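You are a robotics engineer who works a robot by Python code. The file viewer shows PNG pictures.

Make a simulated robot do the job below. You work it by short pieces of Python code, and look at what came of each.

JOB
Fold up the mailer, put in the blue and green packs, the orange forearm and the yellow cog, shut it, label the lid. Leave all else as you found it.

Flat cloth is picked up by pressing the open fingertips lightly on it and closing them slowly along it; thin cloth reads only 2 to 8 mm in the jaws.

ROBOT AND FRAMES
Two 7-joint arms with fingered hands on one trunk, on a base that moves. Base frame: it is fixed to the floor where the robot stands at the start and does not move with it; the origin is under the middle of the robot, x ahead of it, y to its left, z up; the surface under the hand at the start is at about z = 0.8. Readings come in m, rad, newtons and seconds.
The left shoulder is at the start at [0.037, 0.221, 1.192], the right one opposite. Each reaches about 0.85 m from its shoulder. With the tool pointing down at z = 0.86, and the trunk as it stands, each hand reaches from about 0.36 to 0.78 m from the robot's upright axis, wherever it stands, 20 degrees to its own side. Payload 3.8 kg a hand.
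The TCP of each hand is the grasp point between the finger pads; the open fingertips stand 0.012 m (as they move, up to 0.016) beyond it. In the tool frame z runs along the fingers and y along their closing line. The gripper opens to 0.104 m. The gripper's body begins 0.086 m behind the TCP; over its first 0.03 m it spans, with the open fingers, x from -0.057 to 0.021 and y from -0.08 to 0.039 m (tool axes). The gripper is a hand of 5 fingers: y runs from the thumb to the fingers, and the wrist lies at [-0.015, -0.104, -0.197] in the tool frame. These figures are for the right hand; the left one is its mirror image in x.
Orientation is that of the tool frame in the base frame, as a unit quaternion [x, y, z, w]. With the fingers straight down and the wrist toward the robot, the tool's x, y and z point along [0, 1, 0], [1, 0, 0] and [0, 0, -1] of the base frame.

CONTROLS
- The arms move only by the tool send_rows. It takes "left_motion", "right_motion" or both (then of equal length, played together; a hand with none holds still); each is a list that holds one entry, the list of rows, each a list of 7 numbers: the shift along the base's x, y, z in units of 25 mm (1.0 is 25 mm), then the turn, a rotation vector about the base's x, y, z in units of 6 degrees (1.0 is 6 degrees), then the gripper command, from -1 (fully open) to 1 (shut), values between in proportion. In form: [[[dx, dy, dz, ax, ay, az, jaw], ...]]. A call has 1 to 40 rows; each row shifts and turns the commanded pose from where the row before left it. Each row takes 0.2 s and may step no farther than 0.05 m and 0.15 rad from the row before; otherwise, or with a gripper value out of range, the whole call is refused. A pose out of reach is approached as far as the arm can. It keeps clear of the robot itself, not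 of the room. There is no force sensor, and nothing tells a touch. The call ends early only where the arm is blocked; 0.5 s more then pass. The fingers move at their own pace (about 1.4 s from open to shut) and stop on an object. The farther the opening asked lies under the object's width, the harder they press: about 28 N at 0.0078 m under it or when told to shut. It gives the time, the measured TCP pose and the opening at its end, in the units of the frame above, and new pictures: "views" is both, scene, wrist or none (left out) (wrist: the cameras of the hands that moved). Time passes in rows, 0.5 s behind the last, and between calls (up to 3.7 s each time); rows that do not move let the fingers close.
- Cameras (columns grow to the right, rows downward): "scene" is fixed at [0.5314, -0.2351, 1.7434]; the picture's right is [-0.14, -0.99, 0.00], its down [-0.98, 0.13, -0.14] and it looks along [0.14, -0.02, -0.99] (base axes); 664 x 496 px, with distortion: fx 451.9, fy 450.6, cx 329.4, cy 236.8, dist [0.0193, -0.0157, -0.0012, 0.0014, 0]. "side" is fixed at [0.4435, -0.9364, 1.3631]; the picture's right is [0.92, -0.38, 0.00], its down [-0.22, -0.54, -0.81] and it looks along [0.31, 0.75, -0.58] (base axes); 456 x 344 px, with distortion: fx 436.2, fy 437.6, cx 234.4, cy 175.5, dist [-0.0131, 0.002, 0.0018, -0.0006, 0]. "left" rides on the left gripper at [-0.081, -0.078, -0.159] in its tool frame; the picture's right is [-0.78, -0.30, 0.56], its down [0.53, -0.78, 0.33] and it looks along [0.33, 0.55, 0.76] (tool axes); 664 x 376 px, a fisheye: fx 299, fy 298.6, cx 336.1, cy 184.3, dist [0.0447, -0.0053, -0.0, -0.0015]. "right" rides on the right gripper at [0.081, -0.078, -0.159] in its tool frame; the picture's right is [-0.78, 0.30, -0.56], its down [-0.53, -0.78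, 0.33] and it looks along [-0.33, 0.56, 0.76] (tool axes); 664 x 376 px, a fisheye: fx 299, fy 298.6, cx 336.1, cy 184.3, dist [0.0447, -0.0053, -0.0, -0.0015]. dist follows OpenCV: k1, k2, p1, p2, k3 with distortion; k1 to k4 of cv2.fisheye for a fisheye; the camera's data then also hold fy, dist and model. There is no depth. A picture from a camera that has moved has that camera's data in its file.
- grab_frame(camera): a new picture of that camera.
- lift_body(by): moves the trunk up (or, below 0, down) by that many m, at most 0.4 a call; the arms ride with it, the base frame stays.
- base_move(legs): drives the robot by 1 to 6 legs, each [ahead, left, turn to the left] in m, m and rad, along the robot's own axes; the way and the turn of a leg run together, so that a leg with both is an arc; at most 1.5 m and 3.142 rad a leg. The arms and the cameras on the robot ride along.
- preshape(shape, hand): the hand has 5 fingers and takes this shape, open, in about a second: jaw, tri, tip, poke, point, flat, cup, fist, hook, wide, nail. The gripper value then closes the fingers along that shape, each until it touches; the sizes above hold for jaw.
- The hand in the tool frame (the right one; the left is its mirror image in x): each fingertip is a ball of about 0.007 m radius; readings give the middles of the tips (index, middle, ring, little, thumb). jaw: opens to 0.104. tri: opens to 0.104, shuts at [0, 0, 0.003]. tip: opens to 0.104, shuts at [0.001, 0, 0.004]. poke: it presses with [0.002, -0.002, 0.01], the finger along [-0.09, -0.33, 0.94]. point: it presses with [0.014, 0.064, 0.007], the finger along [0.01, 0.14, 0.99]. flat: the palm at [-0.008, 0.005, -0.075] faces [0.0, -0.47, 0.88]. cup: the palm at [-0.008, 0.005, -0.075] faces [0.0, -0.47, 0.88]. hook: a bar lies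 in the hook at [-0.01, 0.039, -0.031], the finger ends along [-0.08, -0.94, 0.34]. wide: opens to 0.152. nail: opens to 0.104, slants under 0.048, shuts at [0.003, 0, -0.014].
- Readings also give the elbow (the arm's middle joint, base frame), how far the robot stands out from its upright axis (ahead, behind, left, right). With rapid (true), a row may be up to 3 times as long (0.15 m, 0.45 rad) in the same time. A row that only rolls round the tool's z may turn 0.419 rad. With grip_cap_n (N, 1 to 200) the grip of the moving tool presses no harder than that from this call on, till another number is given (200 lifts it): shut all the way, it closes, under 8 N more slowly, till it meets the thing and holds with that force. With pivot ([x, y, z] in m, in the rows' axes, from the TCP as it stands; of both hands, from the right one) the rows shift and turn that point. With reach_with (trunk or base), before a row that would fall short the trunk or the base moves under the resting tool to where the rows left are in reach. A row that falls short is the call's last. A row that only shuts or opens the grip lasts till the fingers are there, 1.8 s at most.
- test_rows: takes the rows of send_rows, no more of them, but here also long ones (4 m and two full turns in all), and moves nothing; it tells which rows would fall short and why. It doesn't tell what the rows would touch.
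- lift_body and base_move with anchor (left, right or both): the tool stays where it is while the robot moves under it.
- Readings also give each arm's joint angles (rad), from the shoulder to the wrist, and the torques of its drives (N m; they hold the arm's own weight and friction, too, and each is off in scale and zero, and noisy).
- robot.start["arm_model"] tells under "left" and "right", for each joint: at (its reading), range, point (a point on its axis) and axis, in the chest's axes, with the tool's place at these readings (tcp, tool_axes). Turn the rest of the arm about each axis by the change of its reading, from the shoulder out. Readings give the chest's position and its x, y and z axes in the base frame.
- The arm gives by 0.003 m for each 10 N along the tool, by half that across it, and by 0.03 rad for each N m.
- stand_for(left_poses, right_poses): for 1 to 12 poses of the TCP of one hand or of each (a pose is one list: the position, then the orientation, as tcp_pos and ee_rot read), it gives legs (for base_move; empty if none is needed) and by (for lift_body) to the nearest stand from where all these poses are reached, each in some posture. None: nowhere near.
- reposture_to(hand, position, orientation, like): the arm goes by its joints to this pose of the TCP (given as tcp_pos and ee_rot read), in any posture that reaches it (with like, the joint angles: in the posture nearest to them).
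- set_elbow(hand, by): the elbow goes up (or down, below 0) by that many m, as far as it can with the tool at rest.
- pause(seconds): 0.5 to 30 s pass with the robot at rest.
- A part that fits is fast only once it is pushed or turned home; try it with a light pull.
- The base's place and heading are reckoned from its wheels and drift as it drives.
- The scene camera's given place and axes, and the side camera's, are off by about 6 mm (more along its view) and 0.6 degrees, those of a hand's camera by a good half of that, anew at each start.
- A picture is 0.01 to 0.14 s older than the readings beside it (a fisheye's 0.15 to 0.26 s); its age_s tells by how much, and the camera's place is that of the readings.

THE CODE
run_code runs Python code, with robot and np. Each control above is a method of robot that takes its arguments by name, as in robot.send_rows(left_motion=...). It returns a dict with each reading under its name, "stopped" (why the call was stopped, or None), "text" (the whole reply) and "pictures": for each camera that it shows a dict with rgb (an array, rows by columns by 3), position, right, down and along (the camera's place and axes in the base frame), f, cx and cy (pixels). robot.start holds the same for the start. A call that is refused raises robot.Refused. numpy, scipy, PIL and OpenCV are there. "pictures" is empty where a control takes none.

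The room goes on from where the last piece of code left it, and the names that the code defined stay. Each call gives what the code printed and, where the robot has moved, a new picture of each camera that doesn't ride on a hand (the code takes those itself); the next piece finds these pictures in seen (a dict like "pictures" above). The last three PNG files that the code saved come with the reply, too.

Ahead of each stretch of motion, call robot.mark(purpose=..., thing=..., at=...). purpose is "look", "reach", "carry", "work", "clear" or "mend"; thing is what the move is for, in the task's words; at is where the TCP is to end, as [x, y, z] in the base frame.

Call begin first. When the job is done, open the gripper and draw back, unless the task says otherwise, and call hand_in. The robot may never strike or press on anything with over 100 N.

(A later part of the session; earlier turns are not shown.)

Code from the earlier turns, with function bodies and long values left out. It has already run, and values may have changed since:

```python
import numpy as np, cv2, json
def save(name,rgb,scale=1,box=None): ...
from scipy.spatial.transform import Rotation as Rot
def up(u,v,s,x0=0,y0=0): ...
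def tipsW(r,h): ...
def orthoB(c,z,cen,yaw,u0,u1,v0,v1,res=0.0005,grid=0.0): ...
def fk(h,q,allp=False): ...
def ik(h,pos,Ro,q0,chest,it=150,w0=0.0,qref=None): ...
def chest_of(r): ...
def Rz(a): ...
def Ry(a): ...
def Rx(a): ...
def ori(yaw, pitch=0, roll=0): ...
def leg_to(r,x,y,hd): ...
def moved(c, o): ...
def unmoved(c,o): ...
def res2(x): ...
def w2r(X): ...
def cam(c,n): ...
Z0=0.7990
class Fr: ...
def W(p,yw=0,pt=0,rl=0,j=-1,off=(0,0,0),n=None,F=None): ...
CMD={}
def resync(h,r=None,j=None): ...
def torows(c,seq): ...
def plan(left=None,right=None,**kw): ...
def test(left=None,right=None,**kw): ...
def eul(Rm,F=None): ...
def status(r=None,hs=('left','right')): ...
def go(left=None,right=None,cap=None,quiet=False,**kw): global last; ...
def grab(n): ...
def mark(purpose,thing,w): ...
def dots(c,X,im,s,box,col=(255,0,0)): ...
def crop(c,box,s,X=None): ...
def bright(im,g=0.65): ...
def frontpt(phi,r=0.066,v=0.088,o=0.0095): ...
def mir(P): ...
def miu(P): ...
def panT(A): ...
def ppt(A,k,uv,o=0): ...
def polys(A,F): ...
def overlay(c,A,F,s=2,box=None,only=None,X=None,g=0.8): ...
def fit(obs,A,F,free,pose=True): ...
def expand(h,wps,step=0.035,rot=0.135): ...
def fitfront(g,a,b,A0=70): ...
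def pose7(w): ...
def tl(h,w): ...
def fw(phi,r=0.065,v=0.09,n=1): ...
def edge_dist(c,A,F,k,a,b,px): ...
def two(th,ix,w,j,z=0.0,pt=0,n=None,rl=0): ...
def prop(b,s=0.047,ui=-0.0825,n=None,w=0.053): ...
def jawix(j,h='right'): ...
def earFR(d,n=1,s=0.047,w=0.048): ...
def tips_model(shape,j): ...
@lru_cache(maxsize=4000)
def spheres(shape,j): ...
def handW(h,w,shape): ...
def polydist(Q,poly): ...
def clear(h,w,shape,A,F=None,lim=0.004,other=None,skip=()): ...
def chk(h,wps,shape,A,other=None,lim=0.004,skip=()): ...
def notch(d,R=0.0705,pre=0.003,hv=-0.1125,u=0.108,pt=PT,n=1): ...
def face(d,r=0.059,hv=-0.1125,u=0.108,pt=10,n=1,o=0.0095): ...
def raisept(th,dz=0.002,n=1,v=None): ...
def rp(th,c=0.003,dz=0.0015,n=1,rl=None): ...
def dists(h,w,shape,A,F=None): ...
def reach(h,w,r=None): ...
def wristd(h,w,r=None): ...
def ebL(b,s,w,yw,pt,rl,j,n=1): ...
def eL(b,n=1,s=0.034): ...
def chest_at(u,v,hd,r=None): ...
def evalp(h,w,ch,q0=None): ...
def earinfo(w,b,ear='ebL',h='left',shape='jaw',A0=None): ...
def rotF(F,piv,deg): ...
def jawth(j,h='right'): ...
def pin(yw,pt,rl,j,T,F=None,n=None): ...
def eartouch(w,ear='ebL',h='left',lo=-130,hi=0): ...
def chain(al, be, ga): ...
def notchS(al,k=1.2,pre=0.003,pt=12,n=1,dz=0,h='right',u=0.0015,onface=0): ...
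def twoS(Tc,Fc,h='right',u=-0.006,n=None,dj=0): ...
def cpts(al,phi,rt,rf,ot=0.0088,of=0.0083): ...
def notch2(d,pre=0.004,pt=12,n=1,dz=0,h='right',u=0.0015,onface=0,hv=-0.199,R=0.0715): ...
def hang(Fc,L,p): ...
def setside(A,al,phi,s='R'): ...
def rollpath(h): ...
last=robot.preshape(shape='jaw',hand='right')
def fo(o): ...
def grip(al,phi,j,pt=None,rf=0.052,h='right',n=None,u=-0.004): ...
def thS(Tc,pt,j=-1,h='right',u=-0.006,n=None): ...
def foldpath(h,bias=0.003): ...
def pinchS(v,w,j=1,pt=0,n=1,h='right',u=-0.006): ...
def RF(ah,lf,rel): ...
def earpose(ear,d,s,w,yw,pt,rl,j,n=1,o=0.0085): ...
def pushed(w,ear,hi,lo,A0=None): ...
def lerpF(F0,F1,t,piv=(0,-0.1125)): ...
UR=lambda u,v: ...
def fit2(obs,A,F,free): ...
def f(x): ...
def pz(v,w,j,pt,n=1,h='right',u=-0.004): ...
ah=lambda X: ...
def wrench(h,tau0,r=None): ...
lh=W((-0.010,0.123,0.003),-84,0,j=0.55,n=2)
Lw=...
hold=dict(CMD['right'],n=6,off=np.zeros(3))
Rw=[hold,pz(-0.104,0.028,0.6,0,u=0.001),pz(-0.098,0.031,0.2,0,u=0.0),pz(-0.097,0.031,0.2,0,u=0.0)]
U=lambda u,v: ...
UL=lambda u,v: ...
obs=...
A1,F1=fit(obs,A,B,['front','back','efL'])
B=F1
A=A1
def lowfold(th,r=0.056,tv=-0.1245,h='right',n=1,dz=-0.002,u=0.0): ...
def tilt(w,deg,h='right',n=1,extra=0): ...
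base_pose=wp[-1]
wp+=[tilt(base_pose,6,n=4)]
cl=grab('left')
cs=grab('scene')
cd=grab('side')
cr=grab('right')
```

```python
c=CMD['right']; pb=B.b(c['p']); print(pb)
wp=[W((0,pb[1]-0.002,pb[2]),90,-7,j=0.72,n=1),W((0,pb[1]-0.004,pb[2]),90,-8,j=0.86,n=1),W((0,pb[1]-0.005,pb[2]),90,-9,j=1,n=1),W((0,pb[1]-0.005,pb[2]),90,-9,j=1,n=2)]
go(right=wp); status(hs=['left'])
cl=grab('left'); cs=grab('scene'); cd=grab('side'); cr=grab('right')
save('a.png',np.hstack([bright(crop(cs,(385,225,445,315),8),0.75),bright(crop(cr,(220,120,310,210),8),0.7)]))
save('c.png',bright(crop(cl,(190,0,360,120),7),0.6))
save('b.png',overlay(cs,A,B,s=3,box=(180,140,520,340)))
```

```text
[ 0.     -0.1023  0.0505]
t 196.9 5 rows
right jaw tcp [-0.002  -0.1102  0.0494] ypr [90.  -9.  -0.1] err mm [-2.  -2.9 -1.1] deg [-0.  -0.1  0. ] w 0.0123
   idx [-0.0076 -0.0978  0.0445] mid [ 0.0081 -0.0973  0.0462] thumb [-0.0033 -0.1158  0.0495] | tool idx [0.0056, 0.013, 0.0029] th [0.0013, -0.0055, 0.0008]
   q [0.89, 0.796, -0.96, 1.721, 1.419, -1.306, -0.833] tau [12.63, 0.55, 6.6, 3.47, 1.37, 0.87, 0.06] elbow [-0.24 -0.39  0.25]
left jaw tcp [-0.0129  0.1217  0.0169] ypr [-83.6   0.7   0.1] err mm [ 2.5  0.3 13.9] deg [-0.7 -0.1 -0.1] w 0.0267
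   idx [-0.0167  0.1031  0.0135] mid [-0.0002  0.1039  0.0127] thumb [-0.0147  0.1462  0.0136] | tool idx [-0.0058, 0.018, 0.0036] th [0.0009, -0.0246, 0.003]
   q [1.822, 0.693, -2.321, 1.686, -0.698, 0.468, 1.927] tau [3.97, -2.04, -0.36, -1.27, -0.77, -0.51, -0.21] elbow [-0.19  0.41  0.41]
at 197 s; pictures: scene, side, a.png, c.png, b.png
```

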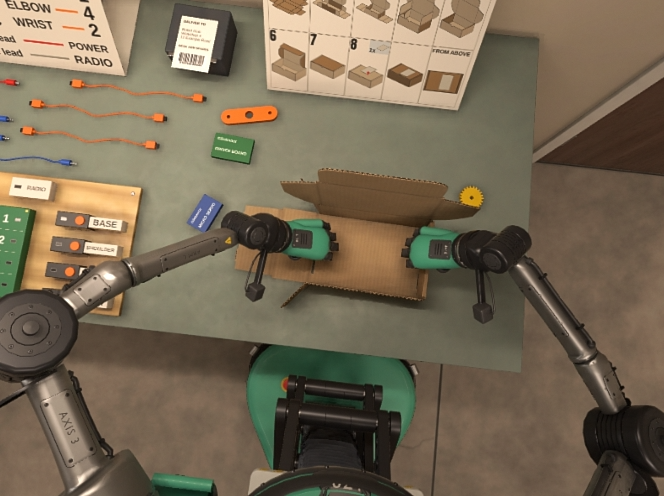

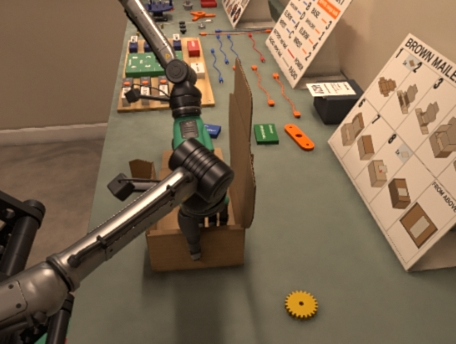

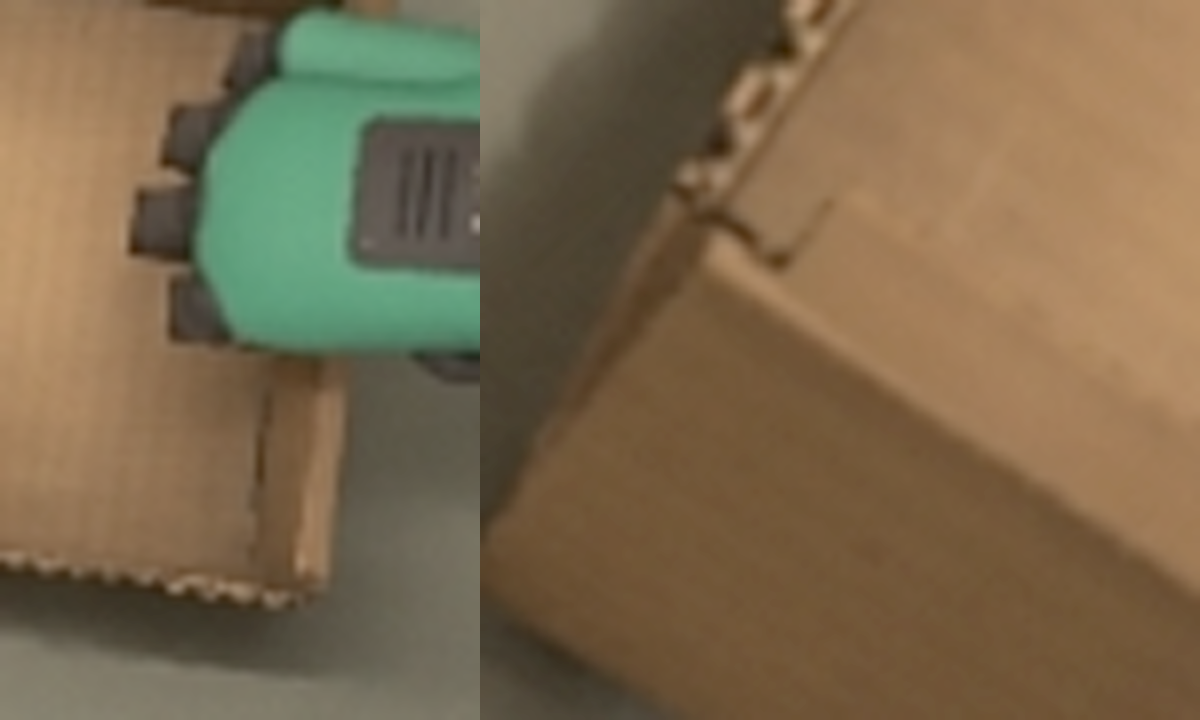

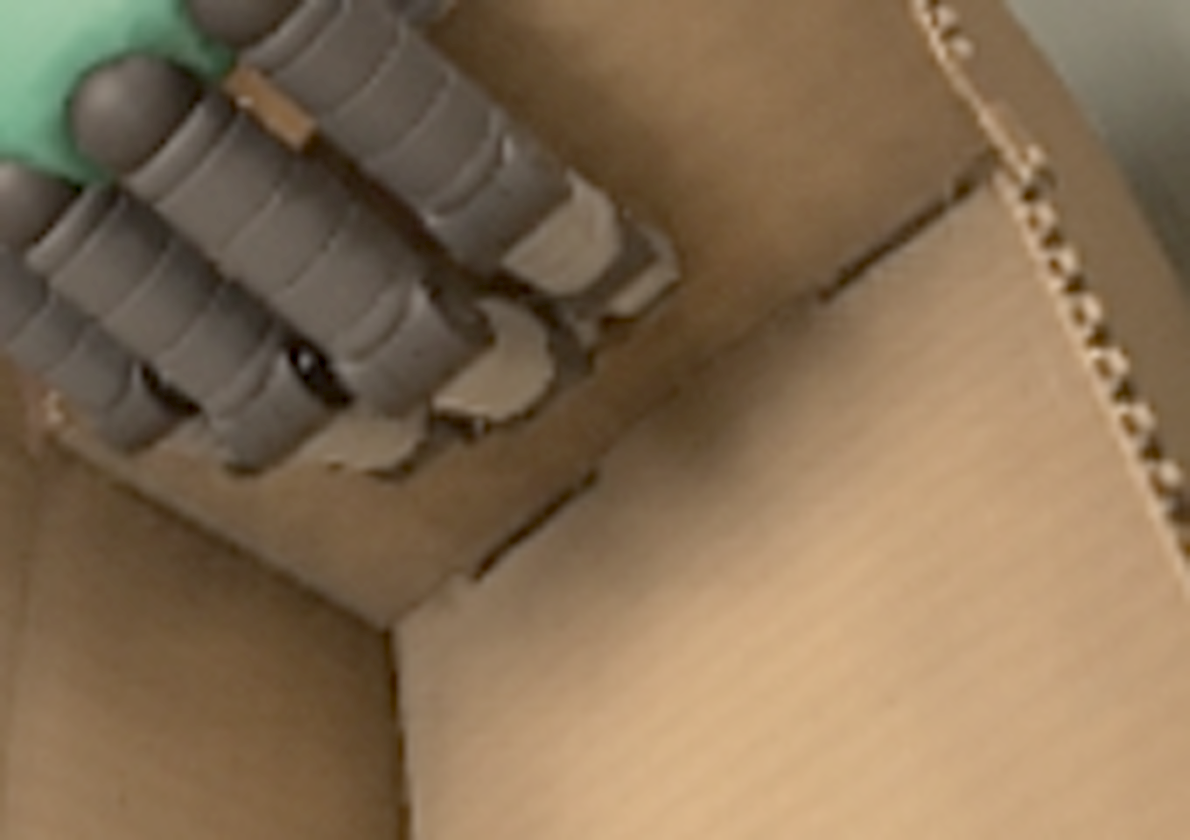

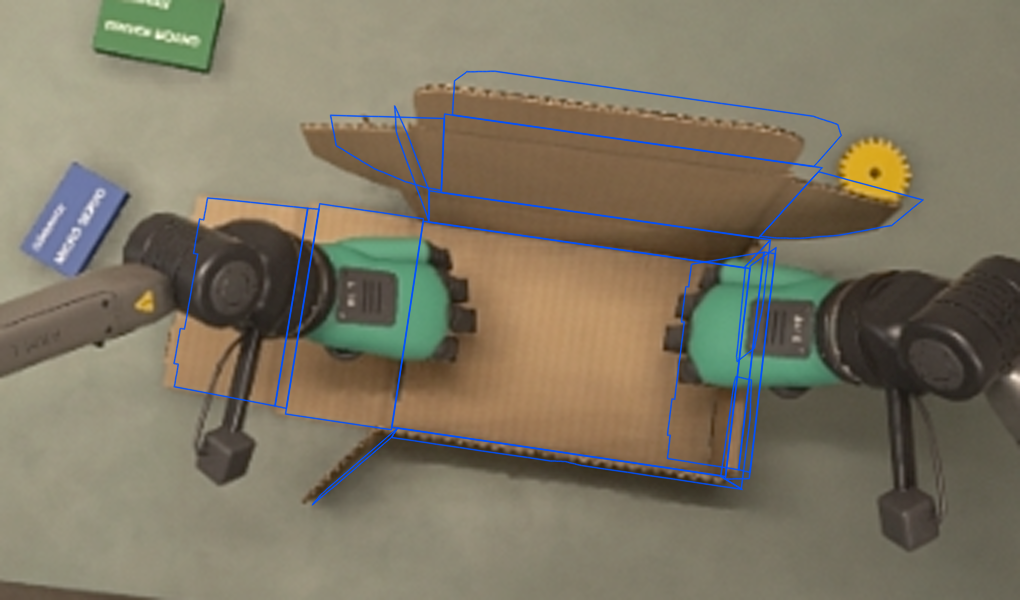

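```python
wp=[W((0,-0.1125,0.031),90,-6,j=1,n=3),W((0,-0.113,0.016),90,-13,j=1,n=3),W((0,-0.113,0.016),90,-13,j=1,n=1)]
go(right=wp)
cl1=grab('left'); cs1=grab('scene')
wp=[W((0,-0.113,0.031),90,-10,j=1,n=2),W((0,-0.112,0.032),90,-8,j=0.45,n=2),W((0,-0.112,0.032),90,-8,j=0.45,n=2)]
go(right=wp); status(hs=['left'])
cl=grab('left'); cs=grab('scene'); cd=grab('side'); cr=grab('right')
save('c.png',np.vstack([bright(crop(c_,(190,10,360,120),6),0.6) for c_ in (cl1,cl)]))
save('b.png',np.vstack([overlay(c_,A,B,s=3,box=(180,150,520,320)) for c_ in (cs1,cs)]))
```

```text
t 198.8 7 rows
right jaw tcp [-0.0012 -0.1116  0.0335] ypr [ 90.2 -11.9  -1. ] err mm [-1.2  1.4 17.5] deg [ 1.1 -1.   0.2] w 0.0123
   idx [-0.0081 -0.1     0.0287] mid [ 0.0088 -0.1006  0.0292] thumb [-0.0024 -0.1172  0.0338] | tool idx [0.007, 0.0124, 0.0022] th [0.0013, -0.0055, 0.0008]
   q [0.888, 0.771, -0.991, 1.702, 1.354, -1.304, -0.826] tau [-0.12, 6.46, -3.87, -1.96, -1.98, -0.15, -0.21] elbow [-0.24 -0.38  0.25]
t 201.3 6 rows
right jaw tcp [ 0.0006 -0.1124  0.034 ] ypr [89.7 -8.  -0.1] err mm [ 0.6 -0.4  2. ] deg [ 0.  -0.1 -0.3] w 0.0294
   idx [-0.0056 -0.0908  0.026 ] mid [ 0.0105 -0.0916  0.0264] thumb [ 0.0004 -0.1337  0.0343] | tool idx [0.0063, 0.0224, 0.0049] th [0.0001, -0.0212, 0.0027]
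   q [0.855, 0.796, -0.953, 1.691, 1.422, -1.271, -0.876] tau [12.25, 4.98, 6.1, 1.85, 0.12, 0.22, -0.1] elbow [-0.25 -0.39  0.25]
left jaw tcp [-0.0131  0.1182  0.0151] ypr [-83.6   0.2   0.1] err mm [ 2.3 -3.2 12.1] deg [-0.2 -0.2 -0.1] w 0.0243
   idx [-0.0174  0.0993  0.0116] mid [-0.0008  0.1005  0.0112] thumb [-0.0157  0.1356  0.0128] | tool idx [-0.0063, 0.0183, 0.0036] th [-0.0006, -0.0176, 0.0022]
   q [1.827, 0.675, -2.332, 1.686, -0.703, 0.457, 1.944] tau [5.32, 1.37, -2.65, -3.42, -1.48, 0.15, -0.29] elbow [-0.19  0.41  0.41]
at 201 s; pictures: scene, side, c.png, b.png
```

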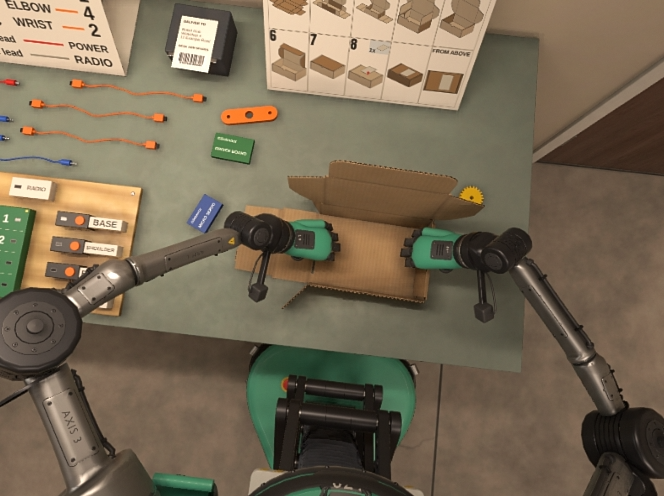

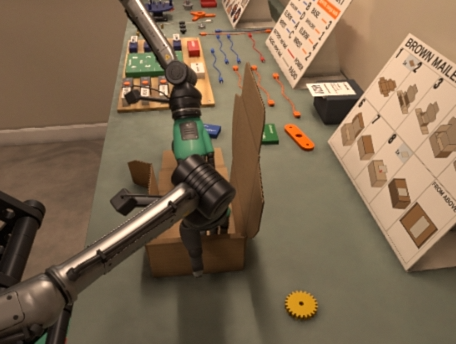

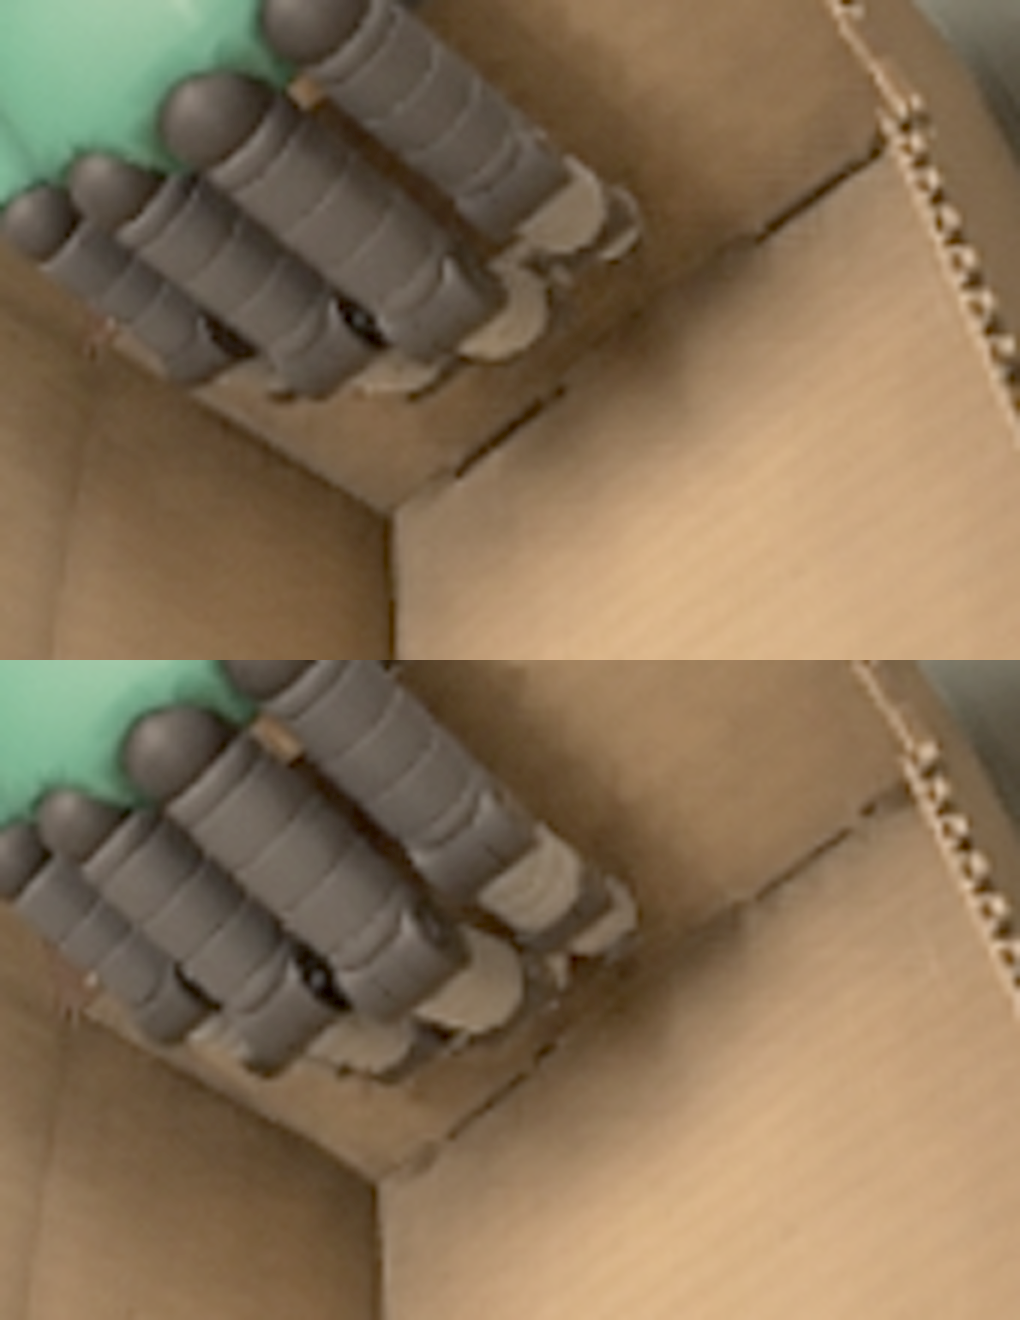

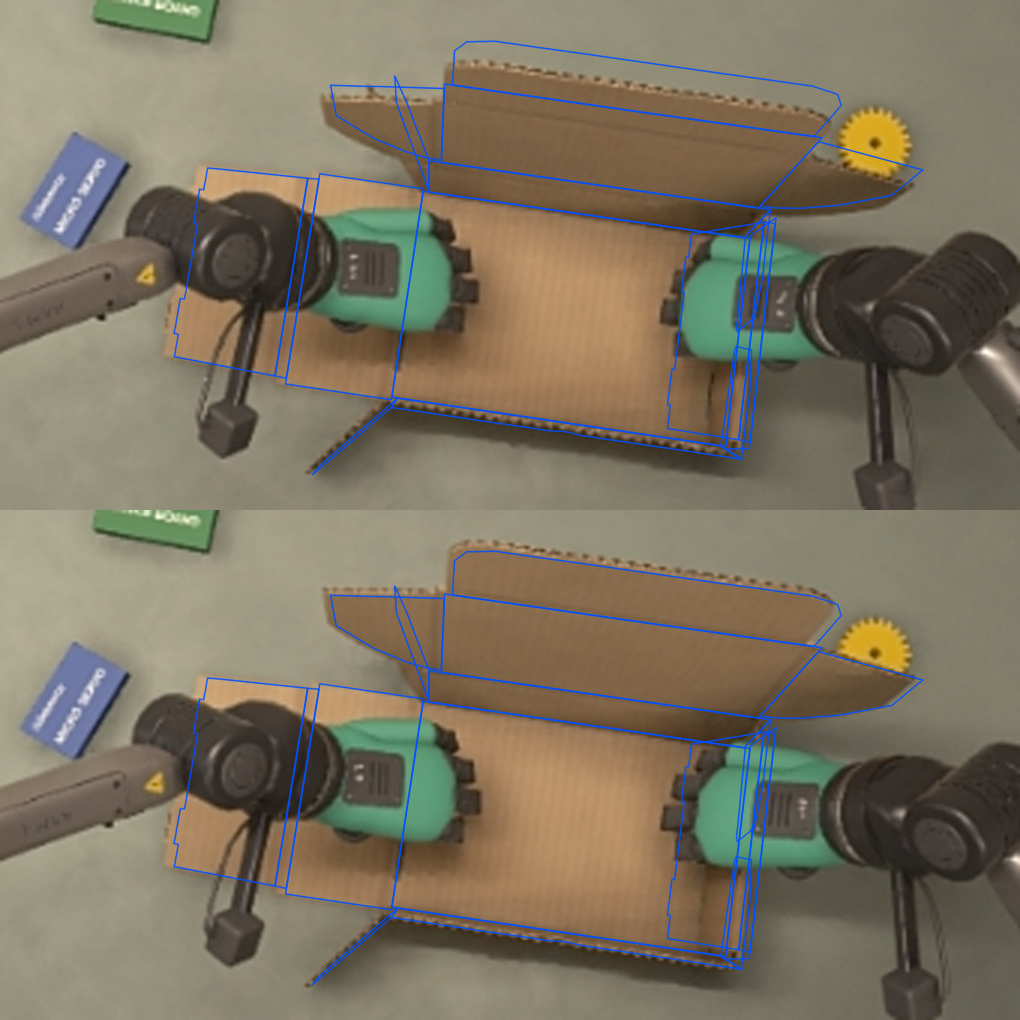

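```python
U=lambda u,v:up(u,v-510,3,180,150)
save('c.png',np.vstack([overlay(cl,A,B,s=1),overlay(cr,A,B,s=1)]),1.5)
obs=[(cs,'iL',(0.068,0.2705),U(197,677)),(cs,'iL',(-0.068,0.2705),U(165,866)),(cs,'efL',(-0.131,0.182),U(307,986)),(cs,'front',(-0.149,0.1125),U(388,918)),(cs,'front',(-0.149,-0.1125),U(735,970)),(cs,'dL',(0.2645,0.17),U(323,589)),(cs,'tuck',(0.357,0.094),U(453,546)),(cs,'dR',(0.2645,-0.17),U(913,682))]
A1,F1=fit(obs,A,B,['front','back','efL']); print(B.b(F1.w((0,-0.1125,0)))); B=F1; A=setside(A1,90,262)
Al=setside(dict(A,front=87,back=87),90,270)
Rp=W((0.002,-0.1125,0.032),90,-2,j=0.8)
n2,X2,r2=handW('right',Rp,'jaw'); res=[]
for yw in range(-140,-99,10):
    for pt in range(5,36,10):
      for rl in range(5,36,10):
        for j in (0.4,0.1,-0.3):
            w_=W((-0.054,-0.111,0.0855),yw,pt,rl,j=j,off=jawth(j))
            nm,X,r=handW('left',w_,'jaw'); dd=np.linalg.norm(X[:,None]-X2,axis=2)-r[:,None]-r2; d=dd.min(); i,k=np.unravel_index(dd.argmin(),dd.shape)
            if d<0.016: continue
            res.append((np.degrees(np.arccos(-w_['R'][2,2])),yw,pt,rl,j,round(d*1000),nm[i],n2[k]))
res.sort()
for r_ in res[:25]:
    w_=W((-0.054,-0.111,0.0855),*r_[1:4],j=r_[4],off=jawth(r_[4])); e,m,i,q,el=evalp('left',w_,chest_of(last)); print(round(r_[0]),r_[1:],f'{e*1000:.0f}/{m:.2f} q{i+1}',round(wristd('left',w_),2))
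save('a.png',overlay(cs,A,B,s=3,box=(180,150,520,320)))
```

```text
cen [ 0.6118 -0.3277] yaw -16.21 {'front': np.float64(83.4), 'back': np.float64(84.3), 'efL': np.float64(-51.4)} res [ 1.   0.1  0.4  0.  -0.4  0.3 -1.8 -0.4 -0.7 -0.2 -0.4  1.   1.4  0.3  0.2 -1.2]
[-0.0018 -0.1074  0.    ]
29 (-130, 15, 25, 0.4, 18, 'thP', 'palm') 0/0.76 q2 0.48
29 (-120, 15, 25, 0.4, 22, 'thP', 'palm') 0/0.74 q3 0.46
29 (-110, 15, 25, 0.4, 18, 'litM', 'palm') 0/0.50 q3 0.44
29 (-140, 15, 25, 0.1, 16, 'thP', 'palm') 0/0.70 q2 0.5
35 (-120, 25, 25, 0.1, 19, 'ringP', 'cam') 0/0.82 q2 0.48
35 (-120, 25, 25, 0.4, 19, 'thP', 'palm') 0/0.83 q2 0.48
35 (-110, 25, 25, 0.1, 16, 'ringP', 'cam') 0/0.78 q3 0.45
35 (-110, 25, 25, 0.4, 16, 'litM', 'palm') 0/0.79 q3 0.45
35 (-130, 5, 35, 0.1, 16, 'litP', 'cam') 0/0.58 q3 0.44
35 (-130, 5, 35, 0.4, 23, 'thP', 'palm') 0/0.64 q3 0.44
35 (-120, 5, 35, 0.4, 17, 'palm', 'cam') 0/0.34 q3 0.42
35 (-140, 5, 35, -0.3, 21, 'litP', 'cam') 0/0.77 q2 0.45
35 (-140, 5, 35, 0.1, 22, 'thP', 'palm') 0/0.79 q2 0.46
35 (-140, 5, 35, 0.4, 21, 'thP', 'palm') 0/0.80 q2 0.46
38 (-130, 15, 35, 0.1, 22, 'thP', 'palm') 0/0.83 q2 0.46
38 (-130, 15, 35, 0.4, 21, 'thP', 'palm') 0/0.84 q2 0.46
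38 (-120, 15, 35, 0.1, 18, 'litP', 'cam') 0/0.68 q3 0.44
38 (-120, 15, 35, 0.4, 24, 'thP', 'palm') 0/0.70 q3 0.44
38 (-110, 15, 35, 0.4, 24, 'ringP', 'cam') 0/0.45 q3 0.42
38 (-100, 15, 35, 0.4, 20, 'litT', 'palm') 0/0.44 q3 0.4
38 (-140, 15, 35, -0.3, 21, 'thP', 'palm') 0/0.79 q2 0.48
38 (-140, 15, 35, 0.1, 18, 'thP', 'palm') 0/0.79 q2 0.48
38 (-140, 15, 35, 0.4, 17, 'thP', 'palm') 0/0.79 q2 0.49
42 (-130, 25, 35, -0.3, 18, 'litM', 'cam') 0/0.82 q2 0.48
42 (-130, 25, 35, 0.1, 18, 'thP', 'palm') 0/0.82 q2 0.48
at 201 s; pictures: c.png, a.png
```

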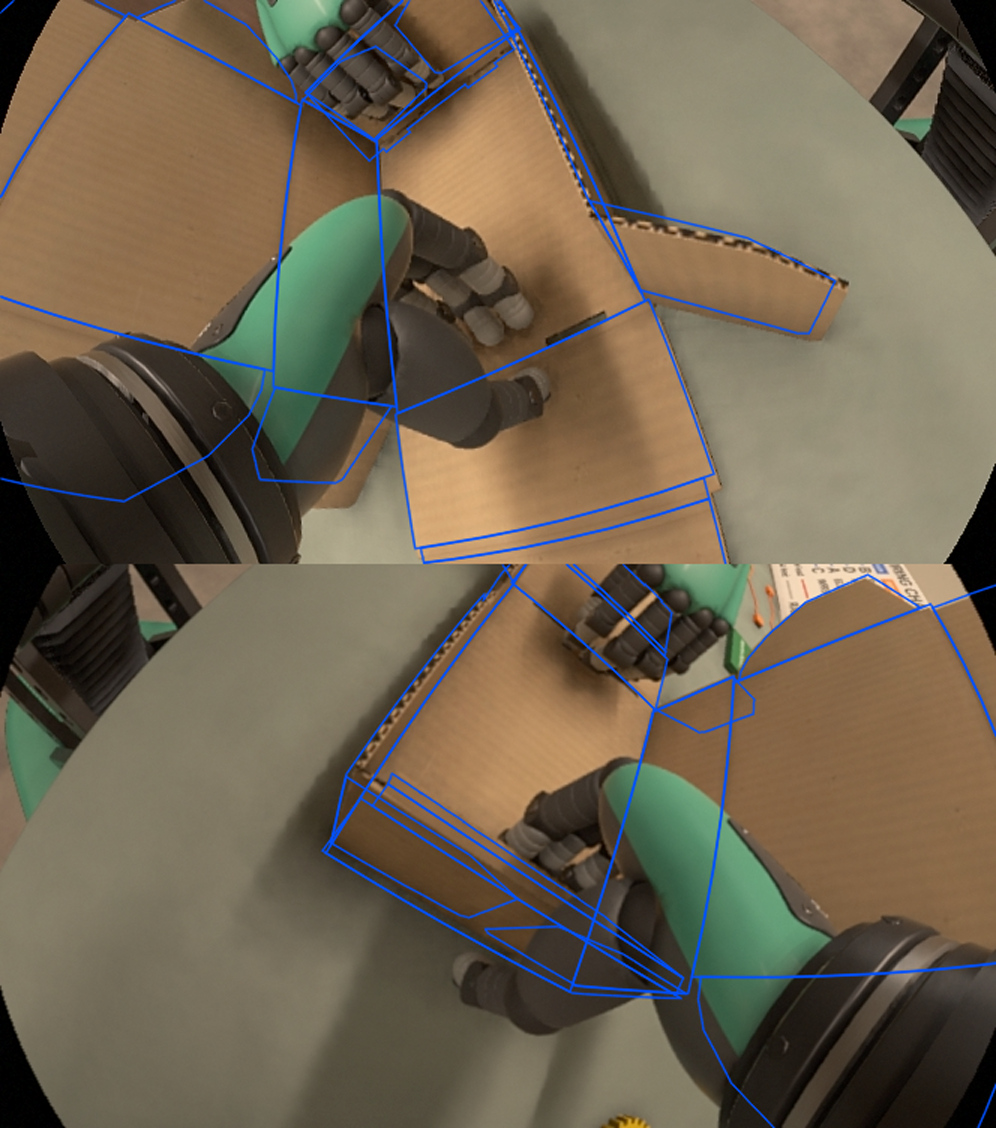

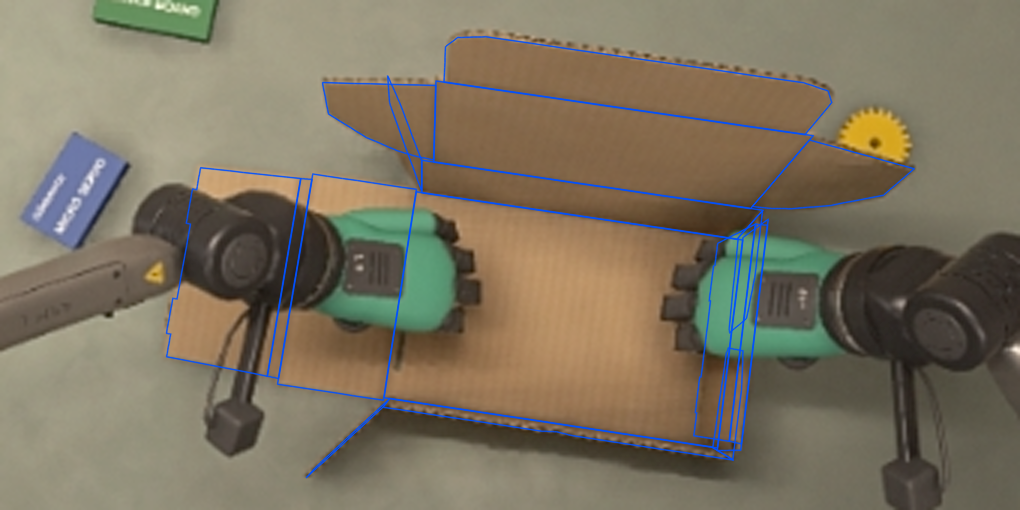

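```python
cl=grab('left'); cs=grab('scene'); cd=grab('side'); cr=grab('right')
Al=setside(A,90,270); status()
save('c.png',np.vstack([bright(crop(cr,(200,120,400,320),4),0.6),overlay(cr,Al,B,s=4,box=(200,120,400,320),only=['oR','sR','front'],X=tipsW(last,'right')[[0,4]])])[::1])
im=orthoB(cl,Z0+0.0025,B.cen,B.yaw,-0.08,0.08,-0.14,-0.06,res=0.0002,grid=0.01)
im2=orthoB(cs,Z0+0.0025,B.cen,B.yaw,-0.08,0.08,-0.14,-0.06,res=0.0002,grid=0.01)
save('b.png',bright(np.hstack([im,im2])))
save('a.png',np.vstack([bright(crop(cd,(140,220,260,290),8),0.7),overlay(cd,Al,B,s=8,box=(140,220,260,290),only=['oR','sR','front','back'],X=tipsW(last,'right')[[4]])]))
```

```text
left jaw tcp [-0.012   0.113   0.0151] ypr [-83.4   0.2   0.1] err mm [ 2.3 -3.2 12.1] deg [-0.2 -0.2 -0.1] w 0.0243
   idx [-0.0162  0.0941  0.0116] mid [0.0004 0.0953 0.0112] thumb [-0.0146  0.1304  0.0128] | tool idx [-0.0063, 0.0183, 0.0036] th [-0.0006, -0.0176, 0.0022]
   q [1.827, 0.675, -2.332, 1.686, -0.703, 0.457, 1.944] tau [5.32, 1.37, -2.65, -3.42, -1.48, 0.15, -0.29] elbow [-0.19  0.4   0.41]
right jaw tcp [ 0.0024 -0.1175  0.034 ] ypr [89.8 -8.  -0.1] err mm [ 0.6 -0.4  2. ] deg [ 0.  -0.1 -0.3] w 0.0294
   idx [-0.0038 -0.096   0.026 ] mid [ 0.0123 -0.0967  0.0264] thumb [ 0.0023 -0.1389  0.0343] | tool idx [0.0063, 0.0224, 0.0049] th [0.0001, -0.0212, 0.0027]
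   q [0.855, 0.796, -0.953, 1.691, 1.422, -1.271, -0.876] tau [12.25, 4.98, 6.1, 1.85, 0.12, 0.22, -0.1] elbow [-0.24 -0.4   0.25]
at 201 s; pictures: c.png, b.png, a.png
```

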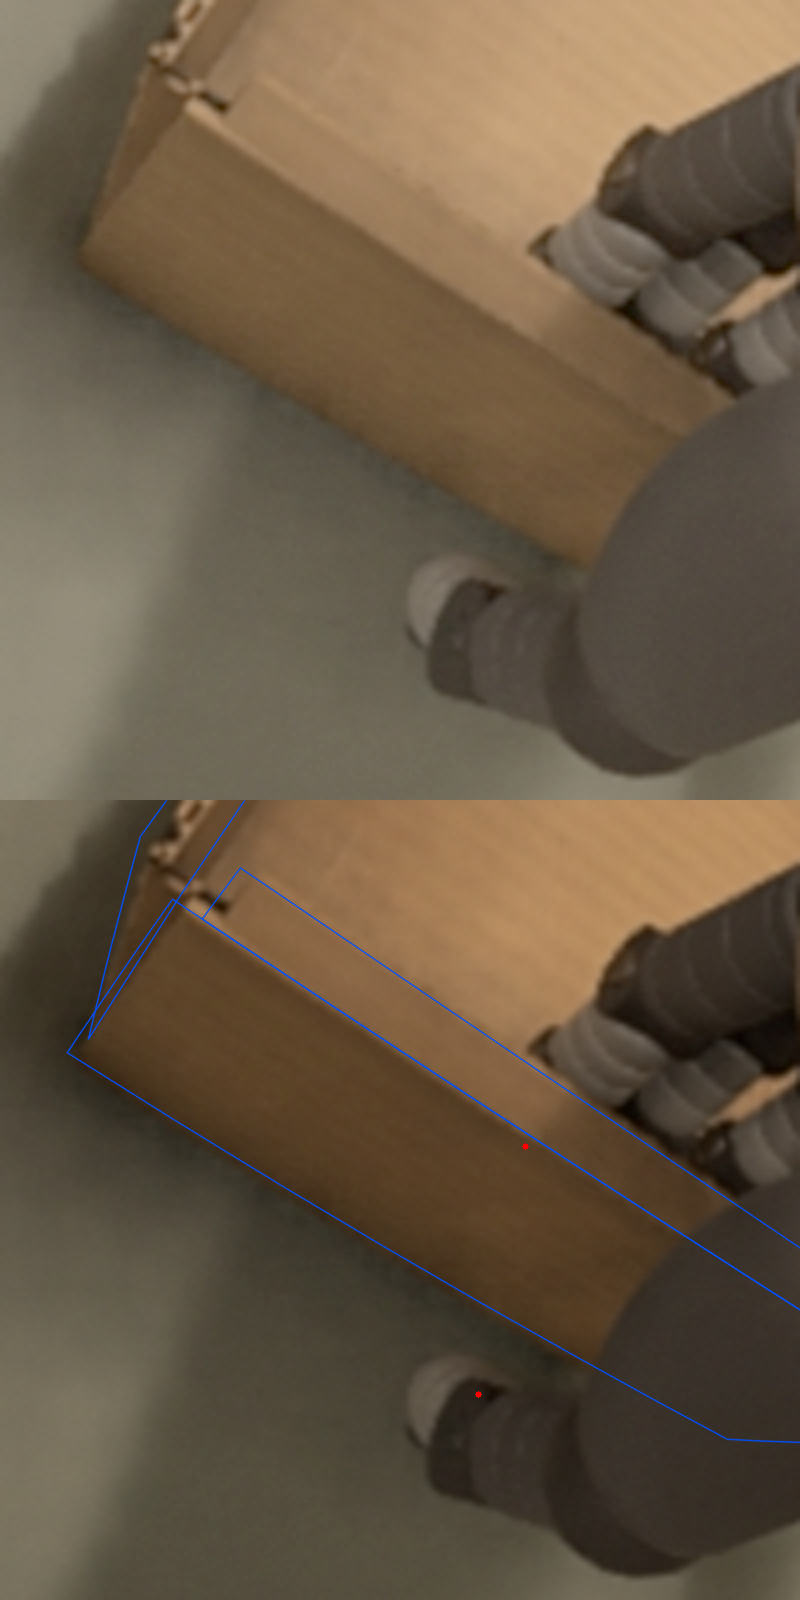

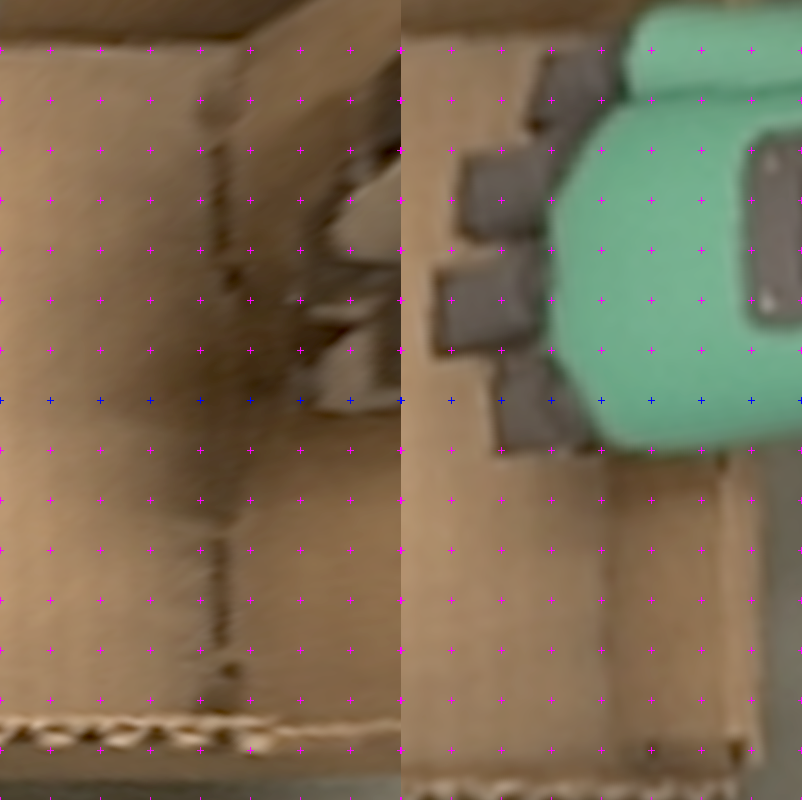

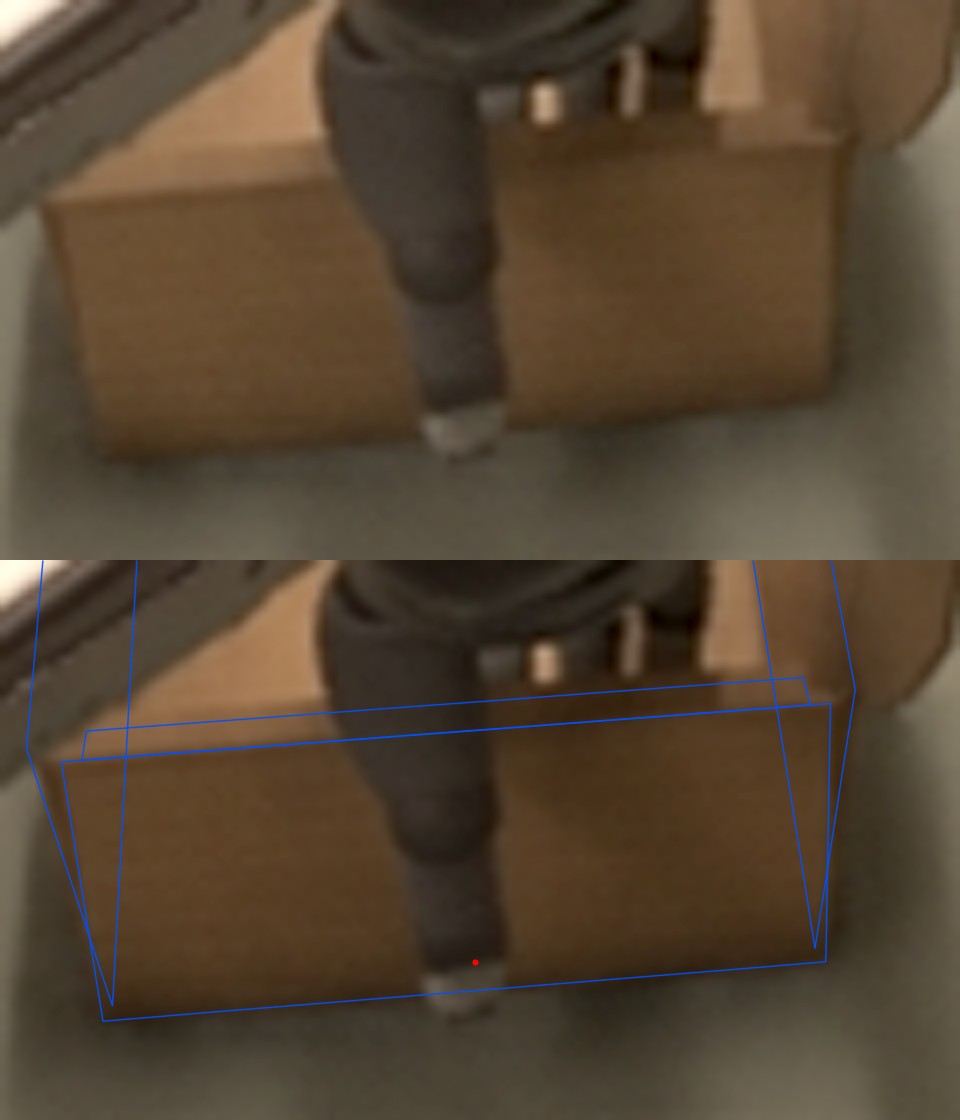

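```python
import inspect
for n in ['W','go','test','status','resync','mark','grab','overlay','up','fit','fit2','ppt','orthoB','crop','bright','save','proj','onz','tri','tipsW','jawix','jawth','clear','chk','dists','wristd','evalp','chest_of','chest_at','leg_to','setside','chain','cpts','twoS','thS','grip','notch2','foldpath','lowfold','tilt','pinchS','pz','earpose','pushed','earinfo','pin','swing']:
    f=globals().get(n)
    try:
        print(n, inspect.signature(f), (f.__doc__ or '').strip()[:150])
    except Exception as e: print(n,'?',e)
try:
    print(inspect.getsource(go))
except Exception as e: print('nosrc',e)
print(A); print(CMD)
status()
```

```text
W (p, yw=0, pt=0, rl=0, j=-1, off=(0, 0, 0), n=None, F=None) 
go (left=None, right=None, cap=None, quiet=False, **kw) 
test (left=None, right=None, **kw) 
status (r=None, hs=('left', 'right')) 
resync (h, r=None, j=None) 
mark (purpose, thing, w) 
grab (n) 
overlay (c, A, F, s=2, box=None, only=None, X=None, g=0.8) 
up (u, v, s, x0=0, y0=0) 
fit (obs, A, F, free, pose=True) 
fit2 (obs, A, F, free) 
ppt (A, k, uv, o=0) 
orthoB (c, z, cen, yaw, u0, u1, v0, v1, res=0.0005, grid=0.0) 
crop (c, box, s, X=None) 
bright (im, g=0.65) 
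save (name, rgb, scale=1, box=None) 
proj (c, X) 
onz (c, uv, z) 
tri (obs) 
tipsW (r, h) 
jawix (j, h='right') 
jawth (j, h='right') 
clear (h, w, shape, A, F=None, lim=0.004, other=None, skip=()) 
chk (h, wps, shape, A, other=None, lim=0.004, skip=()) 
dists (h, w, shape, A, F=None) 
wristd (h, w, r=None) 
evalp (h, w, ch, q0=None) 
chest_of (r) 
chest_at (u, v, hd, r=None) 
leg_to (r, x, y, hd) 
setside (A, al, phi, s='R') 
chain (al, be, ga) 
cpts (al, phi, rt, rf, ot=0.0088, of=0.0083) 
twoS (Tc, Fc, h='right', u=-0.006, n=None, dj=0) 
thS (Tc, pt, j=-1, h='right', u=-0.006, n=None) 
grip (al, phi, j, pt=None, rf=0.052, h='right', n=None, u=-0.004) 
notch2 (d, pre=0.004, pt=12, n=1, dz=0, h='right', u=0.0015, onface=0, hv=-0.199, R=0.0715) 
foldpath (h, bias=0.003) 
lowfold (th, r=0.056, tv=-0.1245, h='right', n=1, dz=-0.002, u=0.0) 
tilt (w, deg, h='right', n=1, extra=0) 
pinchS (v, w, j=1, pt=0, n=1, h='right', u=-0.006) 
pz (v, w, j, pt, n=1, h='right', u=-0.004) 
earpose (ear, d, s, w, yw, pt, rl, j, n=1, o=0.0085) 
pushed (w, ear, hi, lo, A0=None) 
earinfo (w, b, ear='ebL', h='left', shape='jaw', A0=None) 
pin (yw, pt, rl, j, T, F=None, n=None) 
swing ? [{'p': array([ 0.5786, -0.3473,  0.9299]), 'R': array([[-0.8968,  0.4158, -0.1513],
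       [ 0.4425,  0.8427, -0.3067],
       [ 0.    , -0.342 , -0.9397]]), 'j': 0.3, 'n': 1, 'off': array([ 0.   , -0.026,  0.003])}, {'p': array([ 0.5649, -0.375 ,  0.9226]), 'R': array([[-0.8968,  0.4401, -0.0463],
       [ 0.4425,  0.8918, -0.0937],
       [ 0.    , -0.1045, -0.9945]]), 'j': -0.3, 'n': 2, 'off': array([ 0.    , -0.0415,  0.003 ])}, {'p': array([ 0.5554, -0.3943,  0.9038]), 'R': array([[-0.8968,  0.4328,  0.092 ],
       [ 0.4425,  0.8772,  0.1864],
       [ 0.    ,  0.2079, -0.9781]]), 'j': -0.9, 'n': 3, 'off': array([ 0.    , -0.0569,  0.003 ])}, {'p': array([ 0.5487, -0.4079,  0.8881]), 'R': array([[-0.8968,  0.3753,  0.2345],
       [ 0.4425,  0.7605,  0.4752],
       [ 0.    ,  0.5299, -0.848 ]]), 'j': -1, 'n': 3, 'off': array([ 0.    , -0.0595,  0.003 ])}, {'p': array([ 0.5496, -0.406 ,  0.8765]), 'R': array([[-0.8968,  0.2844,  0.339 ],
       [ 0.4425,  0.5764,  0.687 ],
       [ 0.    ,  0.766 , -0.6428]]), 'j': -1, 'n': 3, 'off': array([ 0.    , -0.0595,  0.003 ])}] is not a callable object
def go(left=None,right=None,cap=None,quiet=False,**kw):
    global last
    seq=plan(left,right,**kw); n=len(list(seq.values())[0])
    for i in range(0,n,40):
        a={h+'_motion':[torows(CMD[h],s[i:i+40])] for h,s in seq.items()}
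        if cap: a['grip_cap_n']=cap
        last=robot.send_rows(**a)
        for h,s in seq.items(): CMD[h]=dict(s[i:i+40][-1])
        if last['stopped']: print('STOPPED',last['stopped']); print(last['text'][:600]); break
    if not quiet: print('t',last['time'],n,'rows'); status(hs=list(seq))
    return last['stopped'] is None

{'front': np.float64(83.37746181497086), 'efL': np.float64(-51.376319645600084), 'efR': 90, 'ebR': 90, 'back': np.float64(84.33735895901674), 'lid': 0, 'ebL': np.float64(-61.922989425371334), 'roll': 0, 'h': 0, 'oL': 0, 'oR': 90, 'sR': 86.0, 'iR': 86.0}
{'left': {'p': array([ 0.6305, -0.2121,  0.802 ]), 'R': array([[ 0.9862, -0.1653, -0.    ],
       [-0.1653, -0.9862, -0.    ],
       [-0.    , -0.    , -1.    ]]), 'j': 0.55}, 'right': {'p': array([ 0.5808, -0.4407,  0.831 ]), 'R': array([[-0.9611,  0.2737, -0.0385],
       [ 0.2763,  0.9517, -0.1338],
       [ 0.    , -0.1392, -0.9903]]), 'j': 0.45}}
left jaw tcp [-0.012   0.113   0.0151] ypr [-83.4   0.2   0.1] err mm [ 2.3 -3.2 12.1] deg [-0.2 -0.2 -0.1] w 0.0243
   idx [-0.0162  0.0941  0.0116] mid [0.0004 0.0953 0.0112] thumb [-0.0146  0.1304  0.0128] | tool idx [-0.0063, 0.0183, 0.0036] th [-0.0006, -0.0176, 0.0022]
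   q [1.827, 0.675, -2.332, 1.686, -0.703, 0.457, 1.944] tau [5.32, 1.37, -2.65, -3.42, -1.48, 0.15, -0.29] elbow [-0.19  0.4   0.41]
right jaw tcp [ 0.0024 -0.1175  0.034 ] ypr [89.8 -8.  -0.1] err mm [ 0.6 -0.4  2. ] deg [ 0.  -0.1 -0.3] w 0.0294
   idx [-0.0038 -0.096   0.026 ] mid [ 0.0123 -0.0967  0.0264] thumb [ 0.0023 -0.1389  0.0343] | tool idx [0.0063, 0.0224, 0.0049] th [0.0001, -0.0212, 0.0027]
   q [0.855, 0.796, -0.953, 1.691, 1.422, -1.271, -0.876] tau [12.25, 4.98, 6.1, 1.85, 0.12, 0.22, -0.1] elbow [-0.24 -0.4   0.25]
at 201 s; pictures: none, as the robot has not moved
```

```python
cs={n:grab(n) for n in ['scene','side','left','right']}
from PIL import Image
def sv(name,im): Image.fromarray(np.asarray(im).astype(np.uint8)).save(name)
import cv2
a=cv2.resize(cs['scene']['rgb'],None,fx=2,fy=2,interpolation=cv2.INTER_CUBIC); sv('a.png',a)
b=cv2.resize(cs['side']['rgb'],None,fx=2.5,fy=2.5,interpolation=cv2.INTER_CUBIC); sv('b.png',b)
c=np.vstack([cv2.resize(bright(cs[k]['rgb']),None,fx=1.8,fy=1.8,interpolation=cv2.INTER_CUBIC) for k in ['left','right']]); sv('c.png',c)
```

```text
at 201 s; pictures: a.png, b.png, c.png
```

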